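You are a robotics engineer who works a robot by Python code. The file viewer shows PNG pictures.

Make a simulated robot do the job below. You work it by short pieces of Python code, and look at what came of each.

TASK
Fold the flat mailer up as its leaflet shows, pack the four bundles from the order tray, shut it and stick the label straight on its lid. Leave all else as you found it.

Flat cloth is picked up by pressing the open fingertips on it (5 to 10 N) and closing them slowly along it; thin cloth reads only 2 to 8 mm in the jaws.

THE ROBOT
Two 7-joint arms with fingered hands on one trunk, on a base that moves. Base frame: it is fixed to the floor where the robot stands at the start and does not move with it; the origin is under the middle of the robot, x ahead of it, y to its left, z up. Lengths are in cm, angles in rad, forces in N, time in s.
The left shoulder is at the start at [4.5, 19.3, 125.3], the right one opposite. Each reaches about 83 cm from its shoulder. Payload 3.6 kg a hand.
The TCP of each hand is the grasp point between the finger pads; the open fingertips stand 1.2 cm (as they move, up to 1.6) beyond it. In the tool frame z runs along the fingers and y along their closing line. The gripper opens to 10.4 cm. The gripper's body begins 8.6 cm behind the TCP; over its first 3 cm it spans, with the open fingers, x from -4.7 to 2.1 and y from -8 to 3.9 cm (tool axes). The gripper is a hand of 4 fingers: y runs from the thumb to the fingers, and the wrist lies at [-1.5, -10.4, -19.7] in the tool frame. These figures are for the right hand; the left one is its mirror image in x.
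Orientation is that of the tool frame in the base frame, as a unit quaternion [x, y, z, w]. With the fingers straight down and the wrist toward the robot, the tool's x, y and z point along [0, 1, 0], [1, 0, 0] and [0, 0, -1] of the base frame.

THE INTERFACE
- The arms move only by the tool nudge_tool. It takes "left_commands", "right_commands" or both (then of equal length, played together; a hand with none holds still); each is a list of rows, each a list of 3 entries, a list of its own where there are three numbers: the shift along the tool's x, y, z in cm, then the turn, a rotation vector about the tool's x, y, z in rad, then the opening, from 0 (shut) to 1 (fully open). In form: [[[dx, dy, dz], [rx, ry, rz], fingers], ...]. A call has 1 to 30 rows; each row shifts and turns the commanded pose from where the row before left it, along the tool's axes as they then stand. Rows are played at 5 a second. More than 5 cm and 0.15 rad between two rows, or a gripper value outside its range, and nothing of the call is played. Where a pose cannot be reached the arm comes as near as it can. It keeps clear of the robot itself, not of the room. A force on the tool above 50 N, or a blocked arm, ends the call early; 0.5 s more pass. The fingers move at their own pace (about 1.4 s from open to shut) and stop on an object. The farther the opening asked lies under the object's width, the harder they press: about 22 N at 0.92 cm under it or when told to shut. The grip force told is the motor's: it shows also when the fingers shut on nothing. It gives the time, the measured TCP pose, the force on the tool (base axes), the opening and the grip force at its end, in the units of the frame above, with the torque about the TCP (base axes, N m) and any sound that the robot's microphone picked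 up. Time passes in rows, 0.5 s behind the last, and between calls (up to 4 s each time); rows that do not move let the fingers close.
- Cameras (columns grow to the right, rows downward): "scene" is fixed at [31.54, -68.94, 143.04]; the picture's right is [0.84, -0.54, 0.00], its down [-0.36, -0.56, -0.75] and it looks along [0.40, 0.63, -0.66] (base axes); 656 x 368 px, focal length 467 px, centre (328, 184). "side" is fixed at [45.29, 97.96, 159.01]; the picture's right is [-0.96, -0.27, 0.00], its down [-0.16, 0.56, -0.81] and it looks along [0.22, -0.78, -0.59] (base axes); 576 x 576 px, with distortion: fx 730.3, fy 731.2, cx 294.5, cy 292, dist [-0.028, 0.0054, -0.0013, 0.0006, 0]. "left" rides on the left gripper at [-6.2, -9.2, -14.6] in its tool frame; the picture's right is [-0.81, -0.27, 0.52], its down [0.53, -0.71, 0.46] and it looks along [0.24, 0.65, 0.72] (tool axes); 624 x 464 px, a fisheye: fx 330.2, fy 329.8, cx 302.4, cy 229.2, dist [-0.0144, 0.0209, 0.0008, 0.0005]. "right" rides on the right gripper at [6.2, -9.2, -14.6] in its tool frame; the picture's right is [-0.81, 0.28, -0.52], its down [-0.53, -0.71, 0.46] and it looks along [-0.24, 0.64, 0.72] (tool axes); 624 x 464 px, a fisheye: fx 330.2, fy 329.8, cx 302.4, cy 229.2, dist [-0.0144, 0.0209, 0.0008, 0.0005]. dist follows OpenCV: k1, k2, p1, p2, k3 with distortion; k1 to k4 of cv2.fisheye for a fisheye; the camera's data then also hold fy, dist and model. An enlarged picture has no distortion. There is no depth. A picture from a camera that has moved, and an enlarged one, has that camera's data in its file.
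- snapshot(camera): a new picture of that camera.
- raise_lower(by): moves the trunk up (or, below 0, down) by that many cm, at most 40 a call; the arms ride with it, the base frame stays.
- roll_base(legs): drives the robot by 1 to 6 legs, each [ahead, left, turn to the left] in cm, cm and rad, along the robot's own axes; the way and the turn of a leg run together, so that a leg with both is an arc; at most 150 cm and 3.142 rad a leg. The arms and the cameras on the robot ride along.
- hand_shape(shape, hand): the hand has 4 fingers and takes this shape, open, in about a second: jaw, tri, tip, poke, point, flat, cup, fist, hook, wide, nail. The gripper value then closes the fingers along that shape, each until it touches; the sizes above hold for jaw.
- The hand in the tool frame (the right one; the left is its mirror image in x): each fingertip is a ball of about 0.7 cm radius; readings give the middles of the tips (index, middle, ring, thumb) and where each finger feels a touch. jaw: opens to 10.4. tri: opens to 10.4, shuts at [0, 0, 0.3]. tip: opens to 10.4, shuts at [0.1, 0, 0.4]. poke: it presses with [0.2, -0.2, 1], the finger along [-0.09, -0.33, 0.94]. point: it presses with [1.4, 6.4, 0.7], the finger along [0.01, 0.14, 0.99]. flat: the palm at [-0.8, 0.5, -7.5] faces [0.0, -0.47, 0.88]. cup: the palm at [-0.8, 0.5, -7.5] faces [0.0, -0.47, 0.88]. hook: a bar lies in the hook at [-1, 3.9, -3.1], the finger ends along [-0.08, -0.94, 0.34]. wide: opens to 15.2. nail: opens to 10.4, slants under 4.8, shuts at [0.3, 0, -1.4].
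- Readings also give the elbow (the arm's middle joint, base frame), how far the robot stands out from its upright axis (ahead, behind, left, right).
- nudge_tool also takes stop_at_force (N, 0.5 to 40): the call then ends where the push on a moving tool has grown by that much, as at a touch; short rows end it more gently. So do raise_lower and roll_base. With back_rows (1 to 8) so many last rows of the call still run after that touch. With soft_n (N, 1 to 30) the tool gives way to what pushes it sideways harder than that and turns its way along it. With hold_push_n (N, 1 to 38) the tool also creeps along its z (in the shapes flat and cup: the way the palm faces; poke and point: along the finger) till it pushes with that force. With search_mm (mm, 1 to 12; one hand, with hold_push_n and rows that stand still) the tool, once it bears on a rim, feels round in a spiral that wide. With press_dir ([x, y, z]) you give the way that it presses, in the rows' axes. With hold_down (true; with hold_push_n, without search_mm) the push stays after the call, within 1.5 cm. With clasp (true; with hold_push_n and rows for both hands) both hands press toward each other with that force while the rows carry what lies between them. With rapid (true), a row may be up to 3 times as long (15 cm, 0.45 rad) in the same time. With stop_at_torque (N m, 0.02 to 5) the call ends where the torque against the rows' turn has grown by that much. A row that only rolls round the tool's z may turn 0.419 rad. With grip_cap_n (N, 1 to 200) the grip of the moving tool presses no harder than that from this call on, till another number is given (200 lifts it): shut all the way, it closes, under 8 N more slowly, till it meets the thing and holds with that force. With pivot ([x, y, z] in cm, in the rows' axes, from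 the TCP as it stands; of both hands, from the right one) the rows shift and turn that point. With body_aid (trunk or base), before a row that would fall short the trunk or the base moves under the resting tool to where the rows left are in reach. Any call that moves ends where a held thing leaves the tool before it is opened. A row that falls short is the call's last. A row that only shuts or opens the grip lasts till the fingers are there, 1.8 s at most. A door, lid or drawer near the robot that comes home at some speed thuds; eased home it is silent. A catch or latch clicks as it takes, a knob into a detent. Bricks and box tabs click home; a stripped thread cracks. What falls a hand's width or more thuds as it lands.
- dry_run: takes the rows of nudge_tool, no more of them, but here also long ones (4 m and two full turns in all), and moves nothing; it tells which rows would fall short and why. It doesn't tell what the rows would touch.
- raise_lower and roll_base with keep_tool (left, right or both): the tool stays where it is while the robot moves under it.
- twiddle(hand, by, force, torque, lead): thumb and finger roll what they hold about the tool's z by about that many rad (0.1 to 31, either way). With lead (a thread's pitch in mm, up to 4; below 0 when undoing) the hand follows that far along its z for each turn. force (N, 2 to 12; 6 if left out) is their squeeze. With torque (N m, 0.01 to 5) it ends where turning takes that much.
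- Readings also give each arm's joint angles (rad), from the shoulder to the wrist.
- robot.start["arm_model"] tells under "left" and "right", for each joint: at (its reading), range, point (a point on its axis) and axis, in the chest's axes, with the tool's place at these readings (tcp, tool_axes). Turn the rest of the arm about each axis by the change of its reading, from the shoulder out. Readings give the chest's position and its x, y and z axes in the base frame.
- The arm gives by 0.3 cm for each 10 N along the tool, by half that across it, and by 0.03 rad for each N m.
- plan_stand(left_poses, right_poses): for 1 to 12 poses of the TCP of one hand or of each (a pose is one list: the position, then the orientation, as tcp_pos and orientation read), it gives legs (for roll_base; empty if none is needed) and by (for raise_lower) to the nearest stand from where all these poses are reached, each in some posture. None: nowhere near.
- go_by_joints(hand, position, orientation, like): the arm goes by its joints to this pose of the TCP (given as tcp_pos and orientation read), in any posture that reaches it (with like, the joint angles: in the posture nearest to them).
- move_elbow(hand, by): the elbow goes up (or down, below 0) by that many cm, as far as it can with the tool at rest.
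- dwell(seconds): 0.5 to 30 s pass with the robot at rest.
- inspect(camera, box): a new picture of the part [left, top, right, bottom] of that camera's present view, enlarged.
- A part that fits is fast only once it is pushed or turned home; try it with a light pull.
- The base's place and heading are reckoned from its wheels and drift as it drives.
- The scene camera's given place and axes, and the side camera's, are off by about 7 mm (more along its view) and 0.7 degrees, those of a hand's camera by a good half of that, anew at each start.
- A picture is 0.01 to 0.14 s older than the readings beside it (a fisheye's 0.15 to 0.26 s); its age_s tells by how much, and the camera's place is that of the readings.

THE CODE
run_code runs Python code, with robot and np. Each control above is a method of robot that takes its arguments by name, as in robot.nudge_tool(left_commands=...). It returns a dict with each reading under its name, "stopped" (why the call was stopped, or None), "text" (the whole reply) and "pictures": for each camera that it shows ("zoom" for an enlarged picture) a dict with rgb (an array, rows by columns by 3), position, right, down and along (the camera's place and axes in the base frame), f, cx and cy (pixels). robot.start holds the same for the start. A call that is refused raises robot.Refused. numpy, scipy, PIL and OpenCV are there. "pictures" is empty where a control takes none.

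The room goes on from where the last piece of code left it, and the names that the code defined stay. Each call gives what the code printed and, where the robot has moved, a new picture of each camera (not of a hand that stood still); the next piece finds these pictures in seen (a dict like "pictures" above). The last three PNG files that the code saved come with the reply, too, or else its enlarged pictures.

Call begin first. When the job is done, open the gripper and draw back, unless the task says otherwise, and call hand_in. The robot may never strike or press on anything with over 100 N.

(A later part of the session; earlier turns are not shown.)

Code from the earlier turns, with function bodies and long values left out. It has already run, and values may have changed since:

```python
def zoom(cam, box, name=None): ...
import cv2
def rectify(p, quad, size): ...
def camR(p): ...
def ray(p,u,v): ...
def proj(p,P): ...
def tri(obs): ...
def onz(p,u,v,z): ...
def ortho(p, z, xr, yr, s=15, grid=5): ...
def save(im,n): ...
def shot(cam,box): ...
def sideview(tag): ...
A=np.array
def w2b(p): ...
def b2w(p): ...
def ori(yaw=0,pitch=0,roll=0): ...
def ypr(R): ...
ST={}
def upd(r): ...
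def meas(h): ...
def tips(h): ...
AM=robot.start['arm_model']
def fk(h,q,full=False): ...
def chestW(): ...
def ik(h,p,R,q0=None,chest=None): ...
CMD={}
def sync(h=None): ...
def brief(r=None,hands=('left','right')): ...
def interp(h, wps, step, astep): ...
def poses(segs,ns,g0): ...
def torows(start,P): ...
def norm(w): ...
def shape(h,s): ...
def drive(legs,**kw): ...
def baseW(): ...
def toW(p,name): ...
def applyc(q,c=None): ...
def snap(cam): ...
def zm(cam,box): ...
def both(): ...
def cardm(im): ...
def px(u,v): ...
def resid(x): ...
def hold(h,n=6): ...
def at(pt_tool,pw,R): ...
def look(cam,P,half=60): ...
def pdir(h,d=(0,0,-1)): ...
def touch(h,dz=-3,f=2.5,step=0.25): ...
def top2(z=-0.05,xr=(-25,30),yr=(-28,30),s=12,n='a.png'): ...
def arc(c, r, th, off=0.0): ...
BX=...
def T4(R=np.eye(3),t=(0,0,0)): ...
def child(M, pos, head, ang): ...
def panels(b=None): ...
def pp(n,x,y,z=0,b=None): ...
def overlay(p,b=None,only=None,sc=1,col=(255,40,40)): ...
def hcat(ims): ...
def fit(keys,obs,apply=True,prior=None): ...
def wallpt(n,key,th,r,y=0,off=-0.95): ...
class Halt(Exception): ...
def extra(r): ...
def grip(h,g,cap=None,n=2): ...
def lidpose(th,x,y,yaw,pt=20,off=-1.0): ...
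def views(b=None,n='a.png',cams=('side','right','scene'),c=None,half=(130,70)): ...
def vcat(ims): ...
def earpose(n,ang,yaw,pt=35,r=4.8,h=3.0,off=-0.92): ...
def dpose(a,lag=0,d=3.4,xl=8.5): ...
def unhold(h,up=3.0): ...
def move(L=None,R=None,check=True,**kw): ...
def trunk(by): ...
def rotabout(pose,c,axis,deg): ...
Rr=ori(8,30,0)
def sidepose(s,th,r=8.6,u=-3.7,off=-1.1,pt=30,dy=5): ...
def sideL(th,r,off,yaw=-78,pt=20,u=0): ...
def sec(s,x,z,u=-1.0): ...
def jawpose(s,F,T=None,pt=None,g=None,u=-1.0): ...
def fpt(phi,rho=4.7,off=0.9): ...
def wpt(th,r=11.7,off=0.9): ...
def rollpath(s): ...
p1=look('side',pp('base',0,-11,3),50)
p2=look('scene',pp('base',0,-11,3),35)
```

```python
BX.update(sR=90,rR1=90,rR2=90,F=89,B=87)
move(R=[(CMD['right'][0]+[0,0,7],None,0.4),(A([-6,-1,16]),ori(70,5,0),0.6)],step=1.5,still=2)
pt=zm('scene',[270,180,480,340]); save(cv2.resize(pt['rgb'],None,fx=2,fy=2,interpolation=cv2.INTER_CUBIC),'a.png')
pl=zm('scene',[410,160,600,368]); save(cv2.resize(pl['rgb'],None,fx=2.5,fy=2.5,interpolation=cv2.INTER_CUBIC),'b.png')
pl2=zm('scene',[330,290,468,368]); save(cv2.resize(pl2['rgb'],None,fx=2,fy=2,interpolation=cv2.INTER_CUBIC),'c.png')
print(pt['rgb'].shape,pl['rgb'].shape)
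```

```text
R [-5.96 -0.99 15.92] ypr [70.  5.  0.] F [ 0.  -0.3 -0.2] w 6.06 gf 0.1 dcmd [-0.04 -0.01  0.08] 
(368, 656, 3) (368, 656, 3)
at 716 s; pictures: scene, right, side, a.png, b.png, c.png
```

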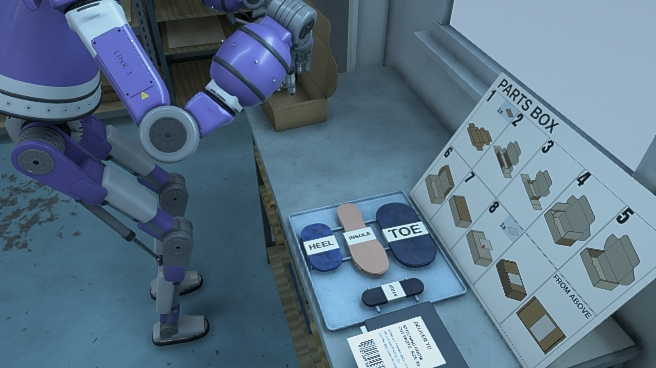

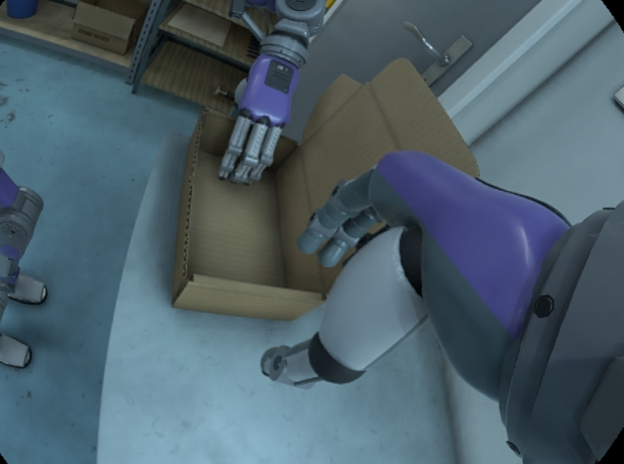

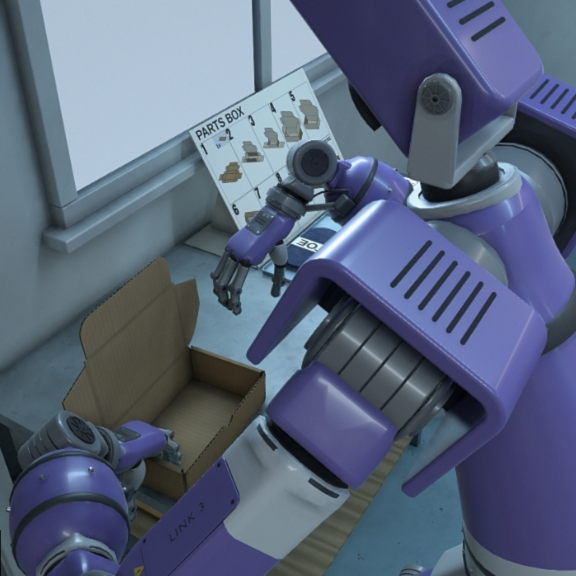

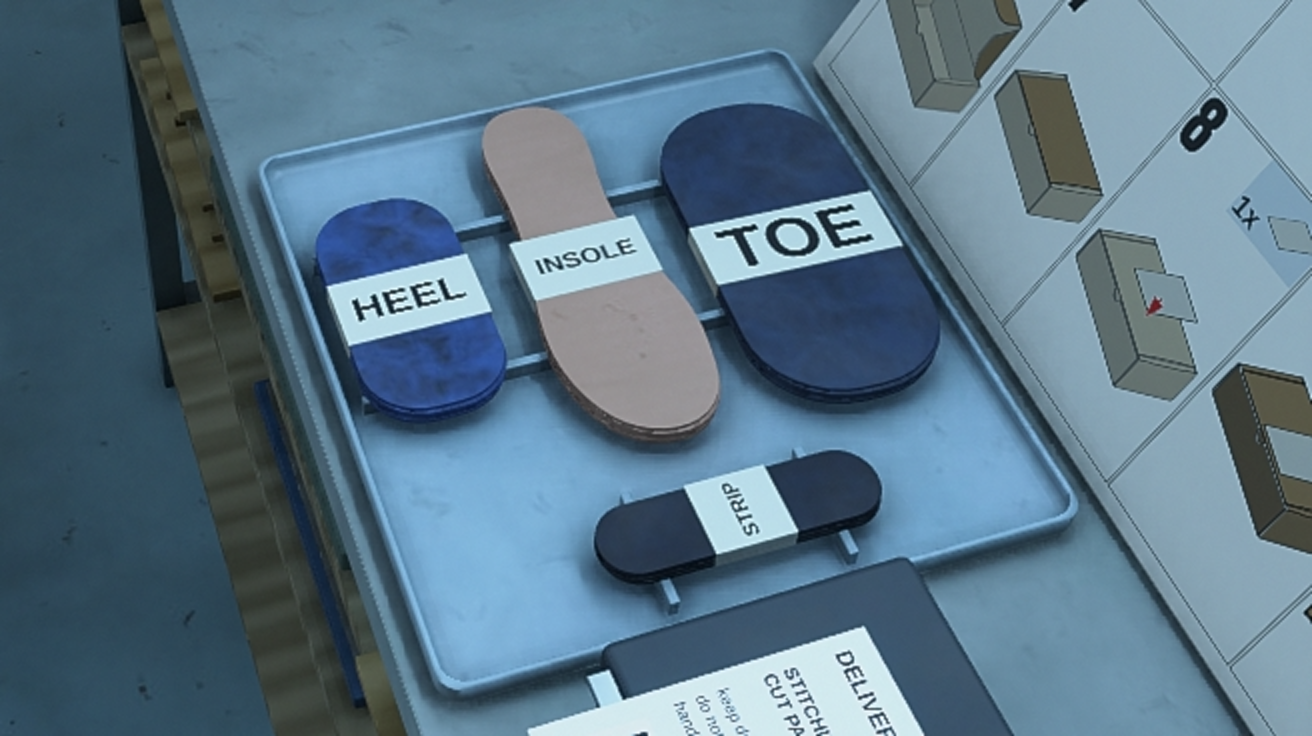

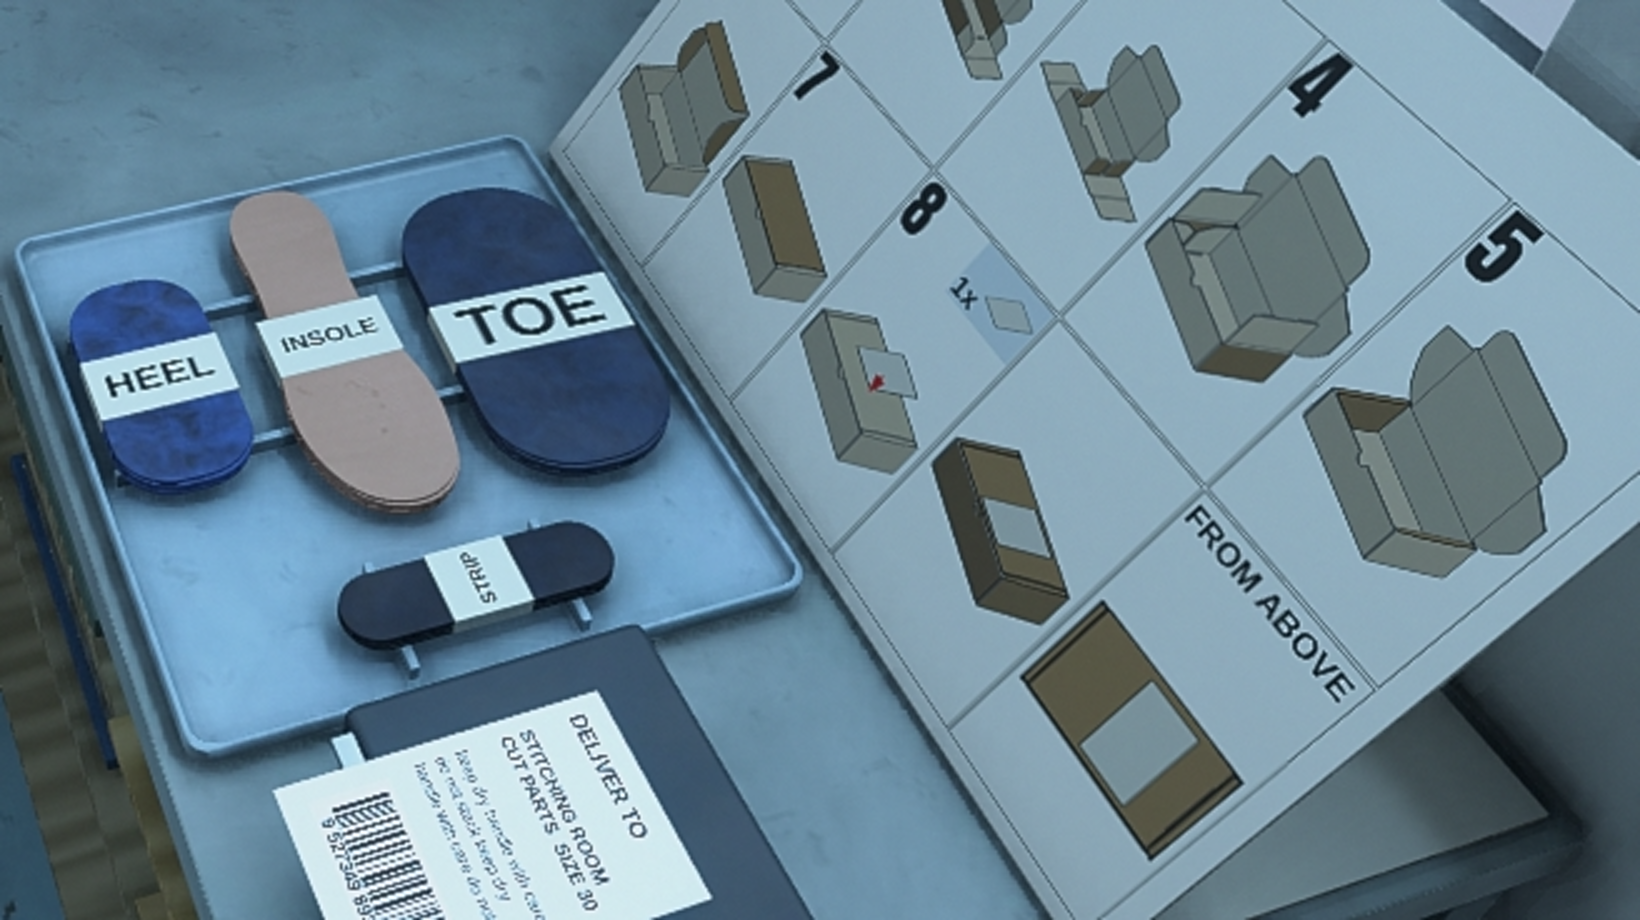

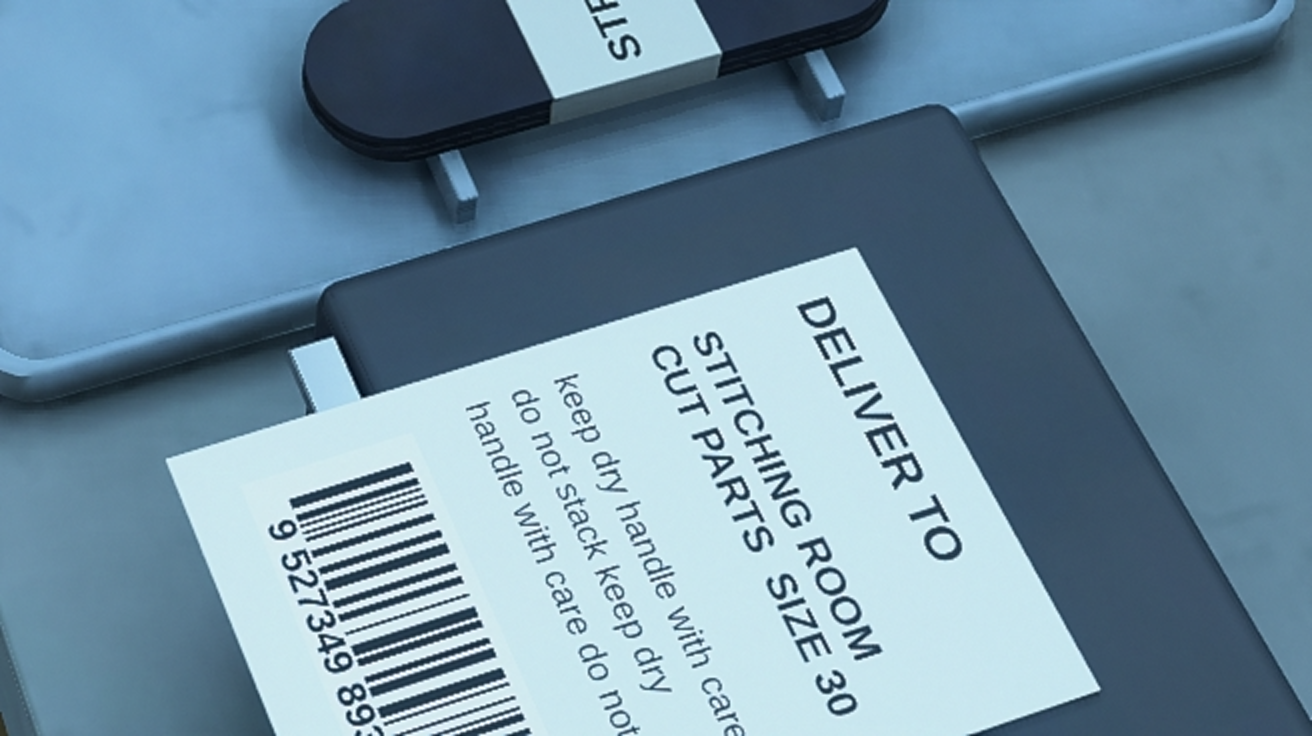

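```python
unhold('left',3)
move(L=(CMD['left'][0]+[0,0,9],None),step=1.5,still=2)
print(np.round(ST['left_joint angles'],2),np.round(ST['right_joint angles'],2))
views(BX,cams=('side','right','left'))
```

```text
L [-6.44 26.42  2.99] ypr [-86.   4.   0.] F [ 0.3 -0.6 -0.9] w 8.39 gf 0.0 dcmd [0. 0. 0.] 
L [-6.26 26.5  12.08] ypr [-86.   4.   0.] F [-0.3  0.3  0.4] w 8.39 gf 0.1 dcmd [-0.19 -0.08 -0.09] 
[ 1.02  0.89 -0.8   1.93 -1.62  1.17  2.34] [ 0.67  0.59 -0.13  2.06  1.24 -1.58 -0.63]
at 718 s; pictures: scene, left, side, a.png
```

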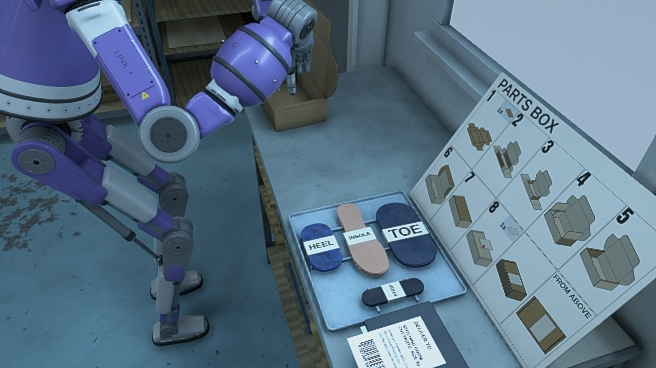

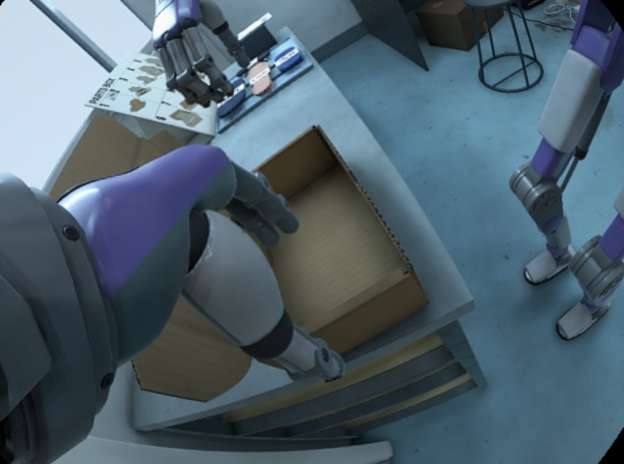

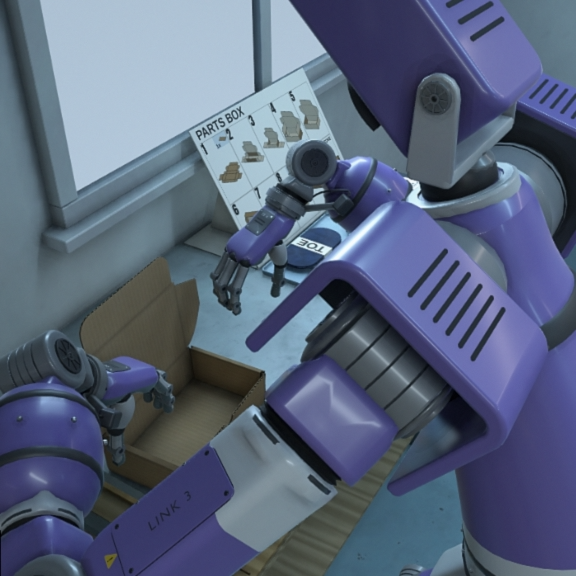

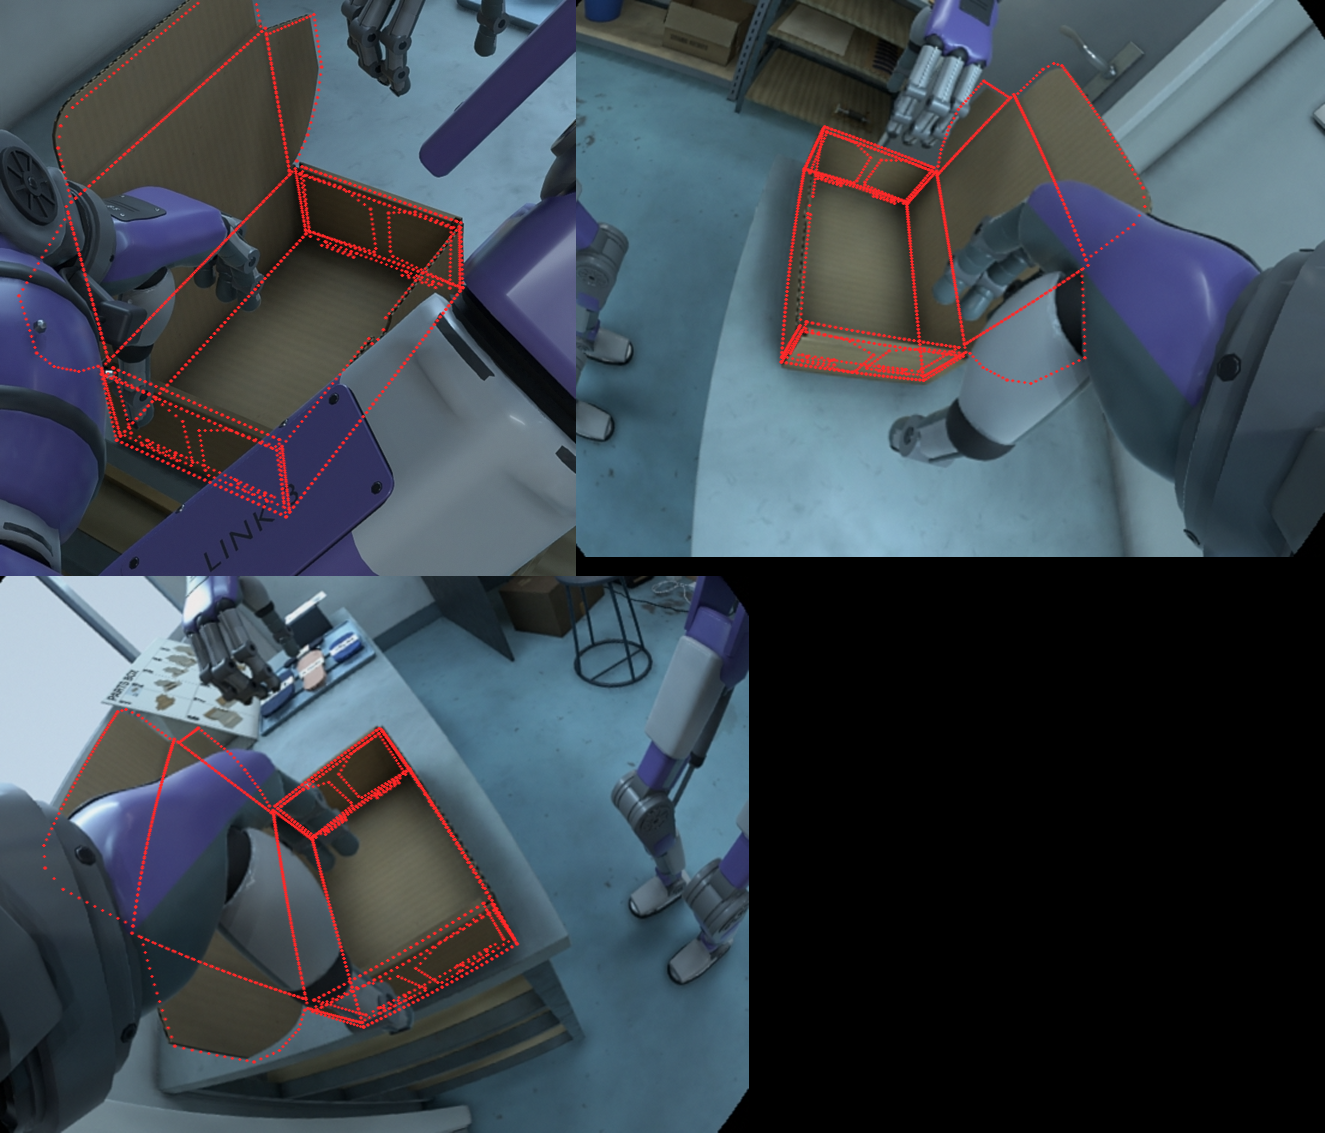

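```python
pL=snap('left'); print('stool foot',onz(pL,510,72,-76.3), onz(pL,480,55,-76.3))
move(L=[(A([-10,33,18]),ori(-75,15,0),0.6),(A([-14,36,22]),ori(-30,33,0),0.6)],step=2,still=1)
print(np.round(ST['left_joint angles'],2))
Rr=ori(BX['yaw']+90,0,0)
pg=pp('base',-0.5,-10.98,3.8)
move(R=[(pg+[0,0,7],Rr,0.35),(pg,Rr,0.35)],step=1.2,still=2,stop_at_force=5)
grip('right',0,cap=10,n=4)
views(BX,cams=('side','right','left'))
```

```text
stool foot [-100.65  -83.21  -76.3 ] [-100.3  -108.28  -76.3 ]
left hand would fall short: row 13, 14 (row 13: joint 4 at its end (1 is at the shoulder); short by 0.8 cm and 0.087 rad; the last pose is in reach with the trunk moved by 5.0 cm; with body_aid the robot looks for a place from which the rows are in reach)
left fingertips at the last pose, as now bent (base frame): [[79.9, 47.0, 100.6], [81.2, 48.1, 100.6], [82.2, 49.4, 100.9], [74.5, 53.3, 95.3]]
Traceback (most recent call last):
  File "code94", line 2, in <module>
    move(L=[(A([-10,33,18]),ori(-75,15,0),0.6),(A([-14,36,22]),ori(-30,33,0),0.6)],step=2,still=1)
    ~~~~^^^^^^^^^^^^^^^^^^^^^^^^^^^^^^^^^^^^^^^^^^^^^^^^^^^^^^^^^^^^^^^^^^^^^^^^^^^^^^^^^^^^^^^^^^
  File "code53", line 8, in move
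    if 'every row' not in r['text']: print(r['text']); raise Halt('dry run: short')
                                                       ^^^^^^^^^^^^^^^^^^^^^^^^^^^^
Halt: dry run: short
at 718 s; pictures: scene, side
```

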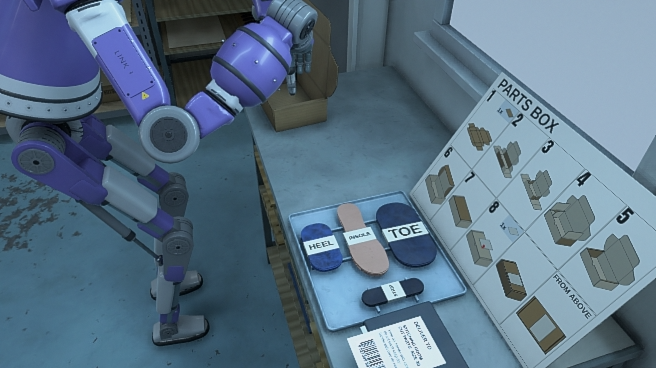

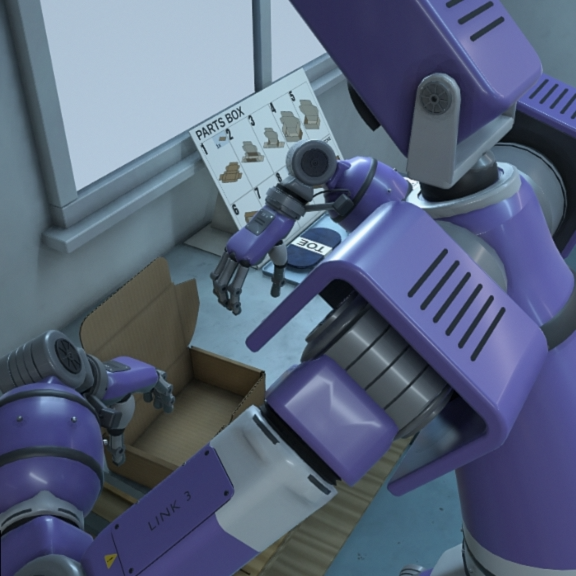

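```python
Rr=ori(BX['yaw']+90,0,0)
pg=pp('base',-0.5,-10.98,3.8)
move(R=[(pg+[0,0,7],Rr,0.35),(pg,Rr,0.35)],step=1.2,still=2,stop_at_force=5)
grip('right',0,cap=10,n=4)
views(BX,cams=('side','right','left'))
```

```text
R [-4.22  4.37  3.5 ] ypr [94. -0.  0.] F [-0.1 -0.2 -0.4] w 3.71 gf 0.2 dcmd [ 0.1  -0.06  0.12] 
R [-4.23  4.39  3.55] ypr [94. -0.  0.] F [-0.2 -0.   0.1] w 0.46 gf 9.5 dcmd [ 0.1  -0.08  0.07] {'touch': [[0.63, 0.07, 0.52], [-1.16, 0.16, 0.45], [-2.73, 0.1, 0.07], [0.04, -0.92, 0.31]]}
at 727 s; pictures: scene, right, side, a.png
```

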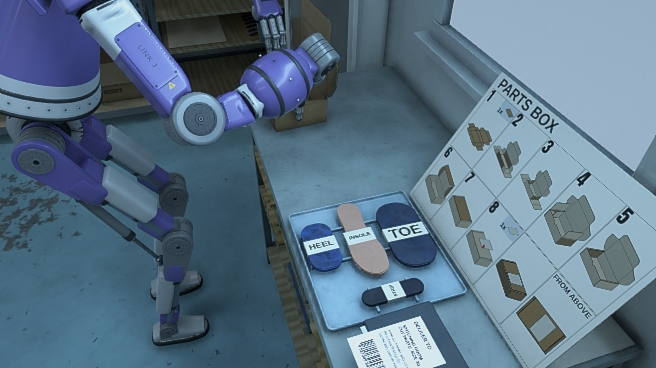

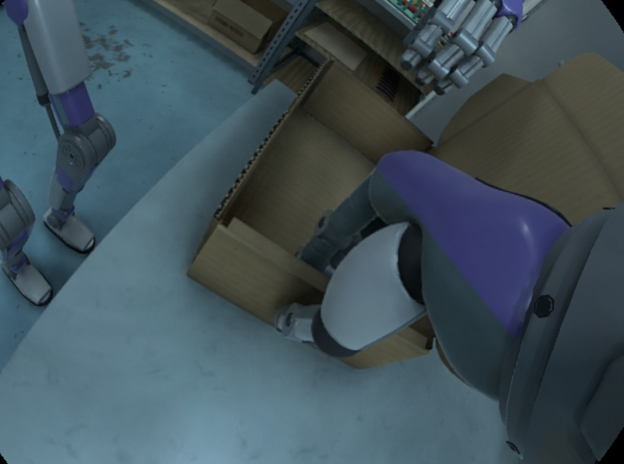

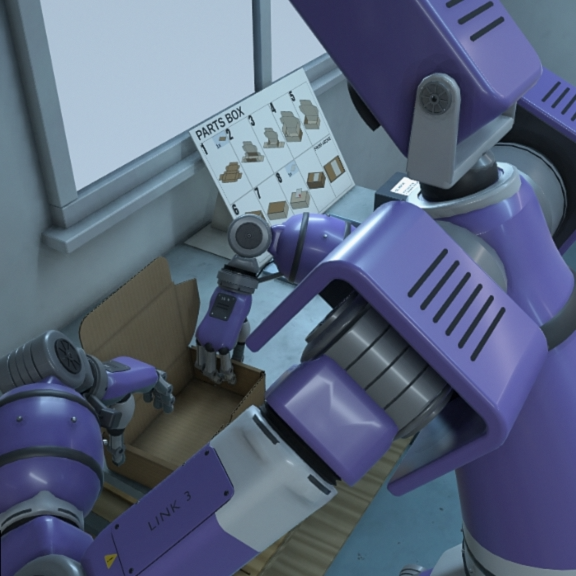

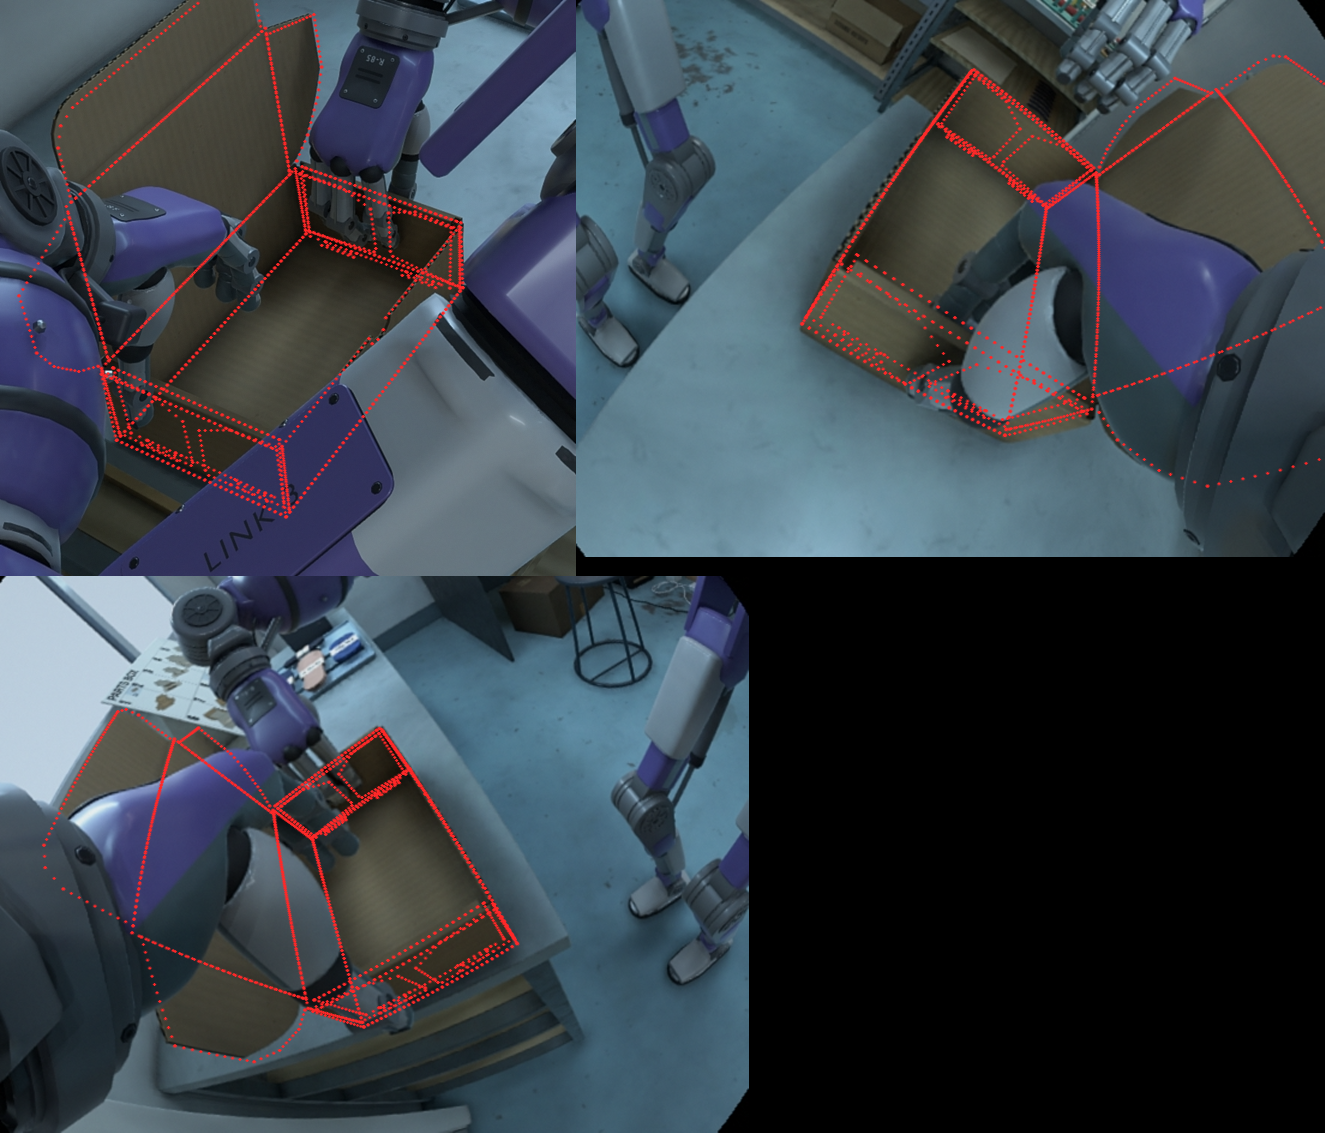

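```python
p0,R0=CMD['right']
b1=dict(u=-3.0,v=0.0,yaw=0.0)
pg1=pp('base',-0.5,-10.98,3.9,b1)
r=move(R=(pg1,ori(90,0,0)),step=0.8,still=3,stop_at_force=6,keep=True)
grip('right',0.35,n=3)
move(R=(pg1+[0,0,8],None),step=1.5,still=1)
BX.update(b1); BX.update(B=85.5)
views(BX,cams=('side','right','left','scene'))
```

```text
R [ -3.7  -11.08   3.49] ypr [90. -0.  0.] F [-0.3  0.2  0.2] w 0.43 gf 9.9 dcmd [0.2  0.1  0.23] {'touch': [[0.49, 0.14, 0.43], [-1.01, 0.15, 0.39], [-2.77, -0.03, 0.04], [0.05, -0.87, 0.32]]}
R [ -3.71 -11.06   3.49] ypr [90. -0.  0.] F [-0.2  0.2  0. ] w 3.67 gf 0.0 dcmd [0.21 0.08 0.23] 
R [ -3.39 -11.03  11.76] ypr [90. -0.  0.] F [ 0.4 -0.1 -0.2] w 3.67 gf 0.1 dcmd [-0.11  0.05 -0.04]
at 738 s; pictures: scene, right, side, a.png
```

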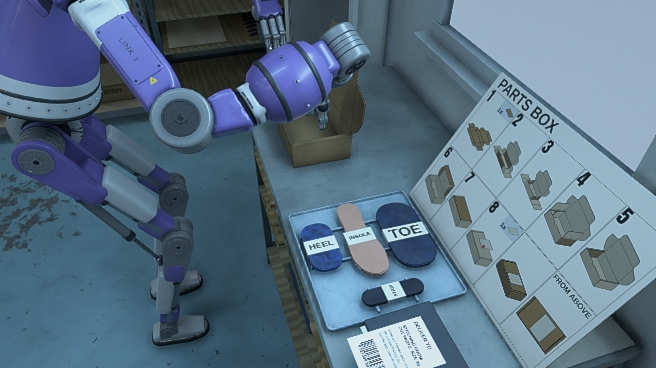

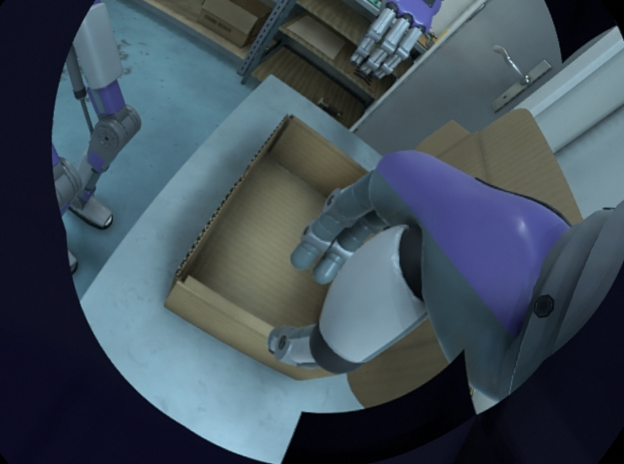

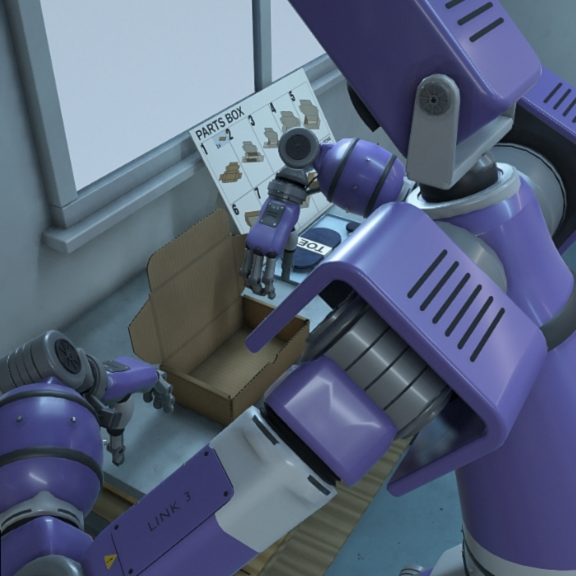

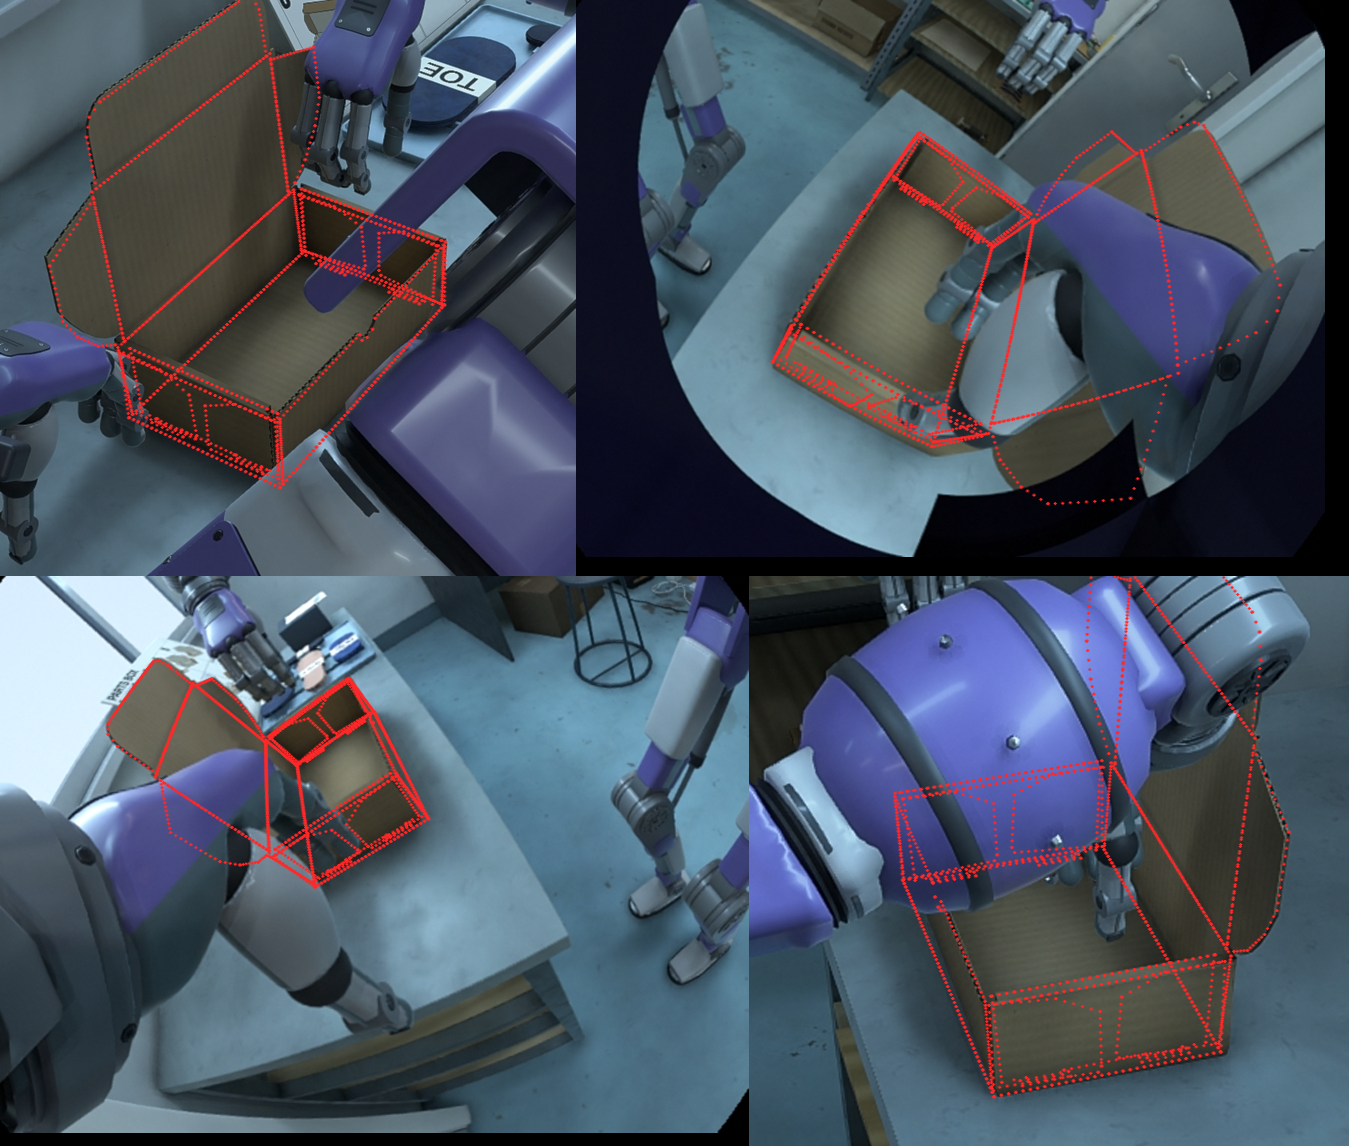

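```python
move(R=[(A([-7,-12,16]),ori(55,15,0),0.6),(A([-6,-18,17]),ori(10,20,0),0.6)],step=2,still=1)
move(L=[(A([-6,27,14]),ori(-60,20,0),0.6),(A([-3,30,15]),ori(-25,33,0),0.6)],step=2,still=1)
print(np.round(ST['left_joint angles'],2),np.round(ST['right_joint angles'],2))
print(ST['left_elbow'] if 'left_elbow' in ST else [k for k in ST])
```

```text
R [ -5.75 -18.01  16.97] ypr [10. 20.  0.] F [ 0.4 -0.1  0.4] w 6.16 gf 0.1 dcmd [-0.25  0.01  0.03] 
L [-2.86 30.03 15.05] ypr [-25.  33.  -0.] F [ 1.  -0.5 -0.2] w 6.29 gf 0.1 dcmd [-0.14 -0.03 -0.05] 
[ 0.13  0.44 -0.    2.31 -2.52  0.74  2.98] [ 0.13  0.44  0.51  2.3   0.84 -1.17 -0.2 ]
[48.88, 70.08, 93.79]
at 744 s; pictures: scene, right, left, side
```

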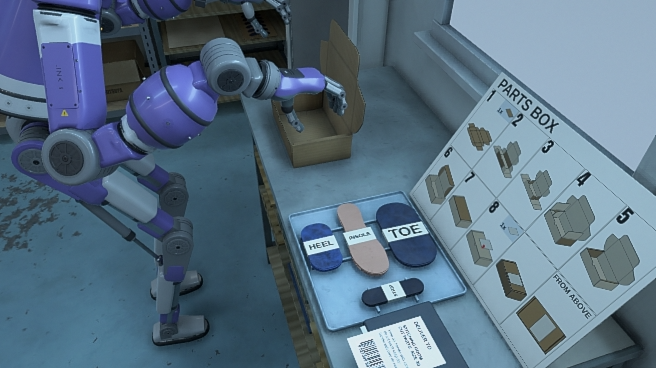

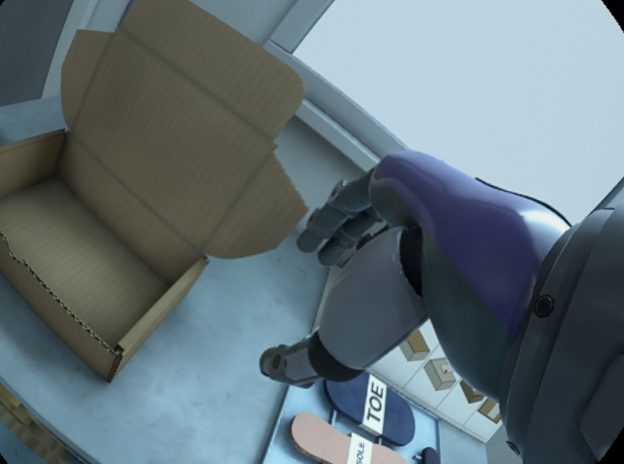

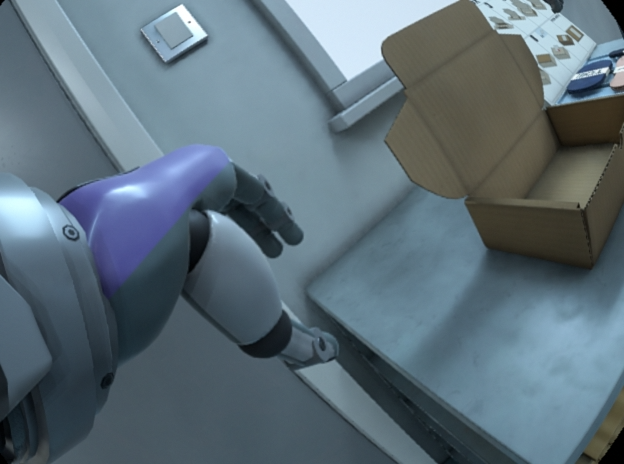

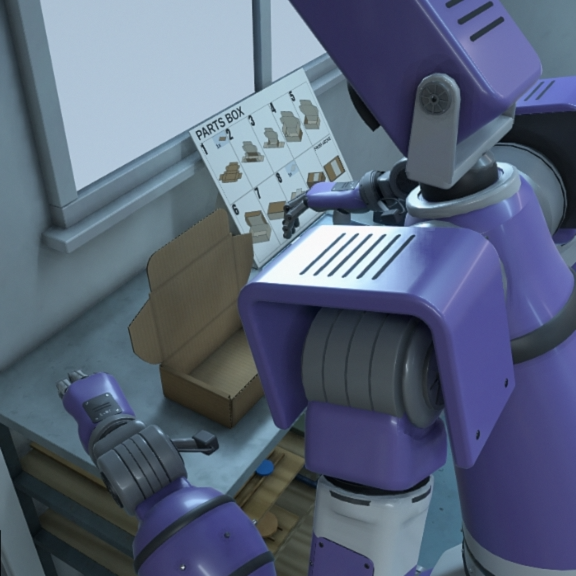

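```python
drive([[-22,0,0]])
print(baseW()); brief()
print(AM['left']['range'])
p,R=meas('left')
q=list(ST['left_joint angles']); q[4]+=np.pi; q[5]*=-1; q[6]-=np.pi
r=upd(robot.go_by_joints(hand='left',position=list(map(float,ST['left_tcp_pos'])),orientation=list(map(float,ST['left_orientation'])),like=[float(x) for x in q])); extra(r); sync()
print(np.round(ST['left_joint angles'],2)); brief()
```

```text
[17.98, 44.8, -0.269] None
(array([-69.82,  14.94]), -0.0025000000000000022)
L [-25.25  30.19  15.06] ypr [-25.  33.  -0.] F [ 0.2 -0.4  0.2] w 6.29 gf 0.1 dcmd [0. 0. 0.] 
R [-28.05 -17.76  16.9 ] ypr [10. 20. -0.] F [ 0.2 -0.   0.7] w 6.16 gf 0.1 dcmd [0. 0. 0.] 
[[-1.15192, 2.96706], [-0.40143, 2.56563], [-2.56563, 2.56563], [0.03491, 2.51327], [-2.86234, 2.86234], [-2.00713, 2.00713], [-3.00197, 3.00197]]
[ 0.13  0.48 -0.02  2.31  0.61 -0.72 -0.12]
L [-25.33  30.09  14.95] ypr [-25.  33.  -0.] F [ 0.7 -0.4  0.4] w 6.28 gf 0.2 dcmd [0. 0. 0.] 
R [-28.04 -17.76  16.9 ] ypr [10. 20. -0.] F [-1.2  0.2  0.2] w 6.16 gf 0.1 dcmd [0. 0. 0.]
at 751 s; pictures: scene, right, left, side
```

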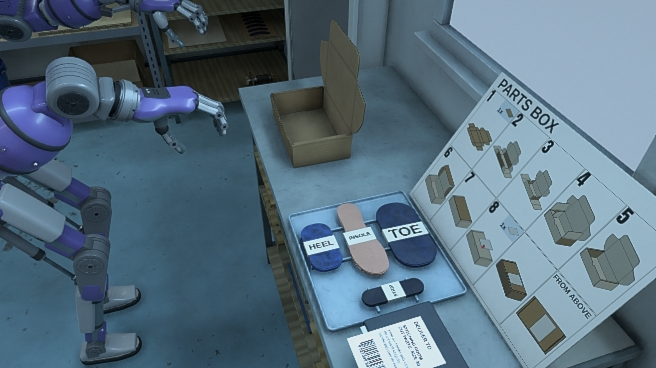

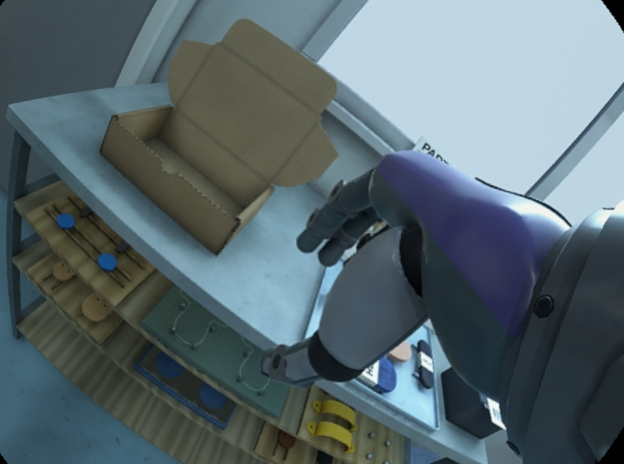

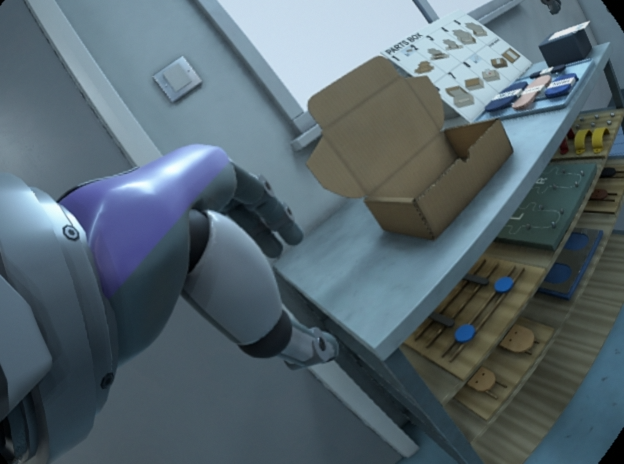

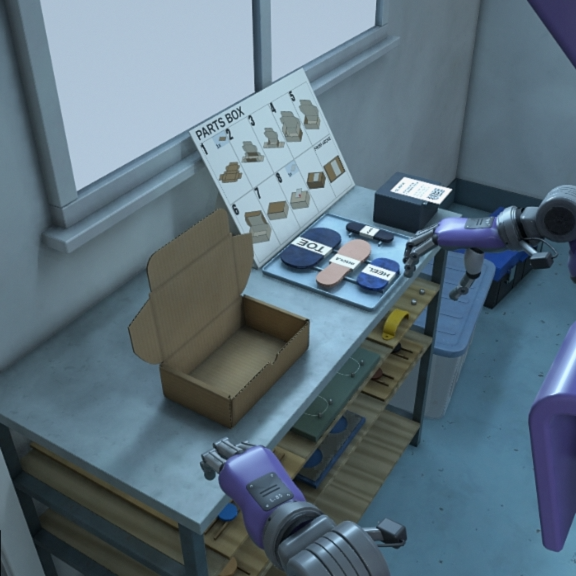

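```python
TS=zm('side',[275,195,415,335]); TC=zm('scene',[270,185,480,335]); LS=zm('side',[370,150,466,246]); LC=zm('scene',[330,290,468,368])
def gridim(p,sc=2,step=50):
    im=cv2.resize(p['rgb'],None,fx=sc,fy=sc,interpolation=cv2.INTER_CUBIC).copy()
    H,Wd=p['rgb'].shape[:2]
    for x in range(0,Wd,step):
        cv2.line(im,(int((x+.5)*sc),0),(int((x+.5)*sc),8),(255,0,0),1); cv2.putText(im,str(x),(int(x*sc)+2,20),0,0.4,(255,0,0),1)
    for y in range(0,H,step):
        cv2.line(im,(0,int((y+.5)*sc)),(8,int((y+.5)*sc)),(255,0,0),1); cv2.putText(im,str(y),(10,int(y*sc)+4),0,0.4,(255,0,0),1)
    return im
save(gridim(TS),'a.png'); save(gridim(TC),'b.png'); save(gridim(LS),'c.png')
```

```text
at 751 s; pictures: a.png, b.png, c.png
```

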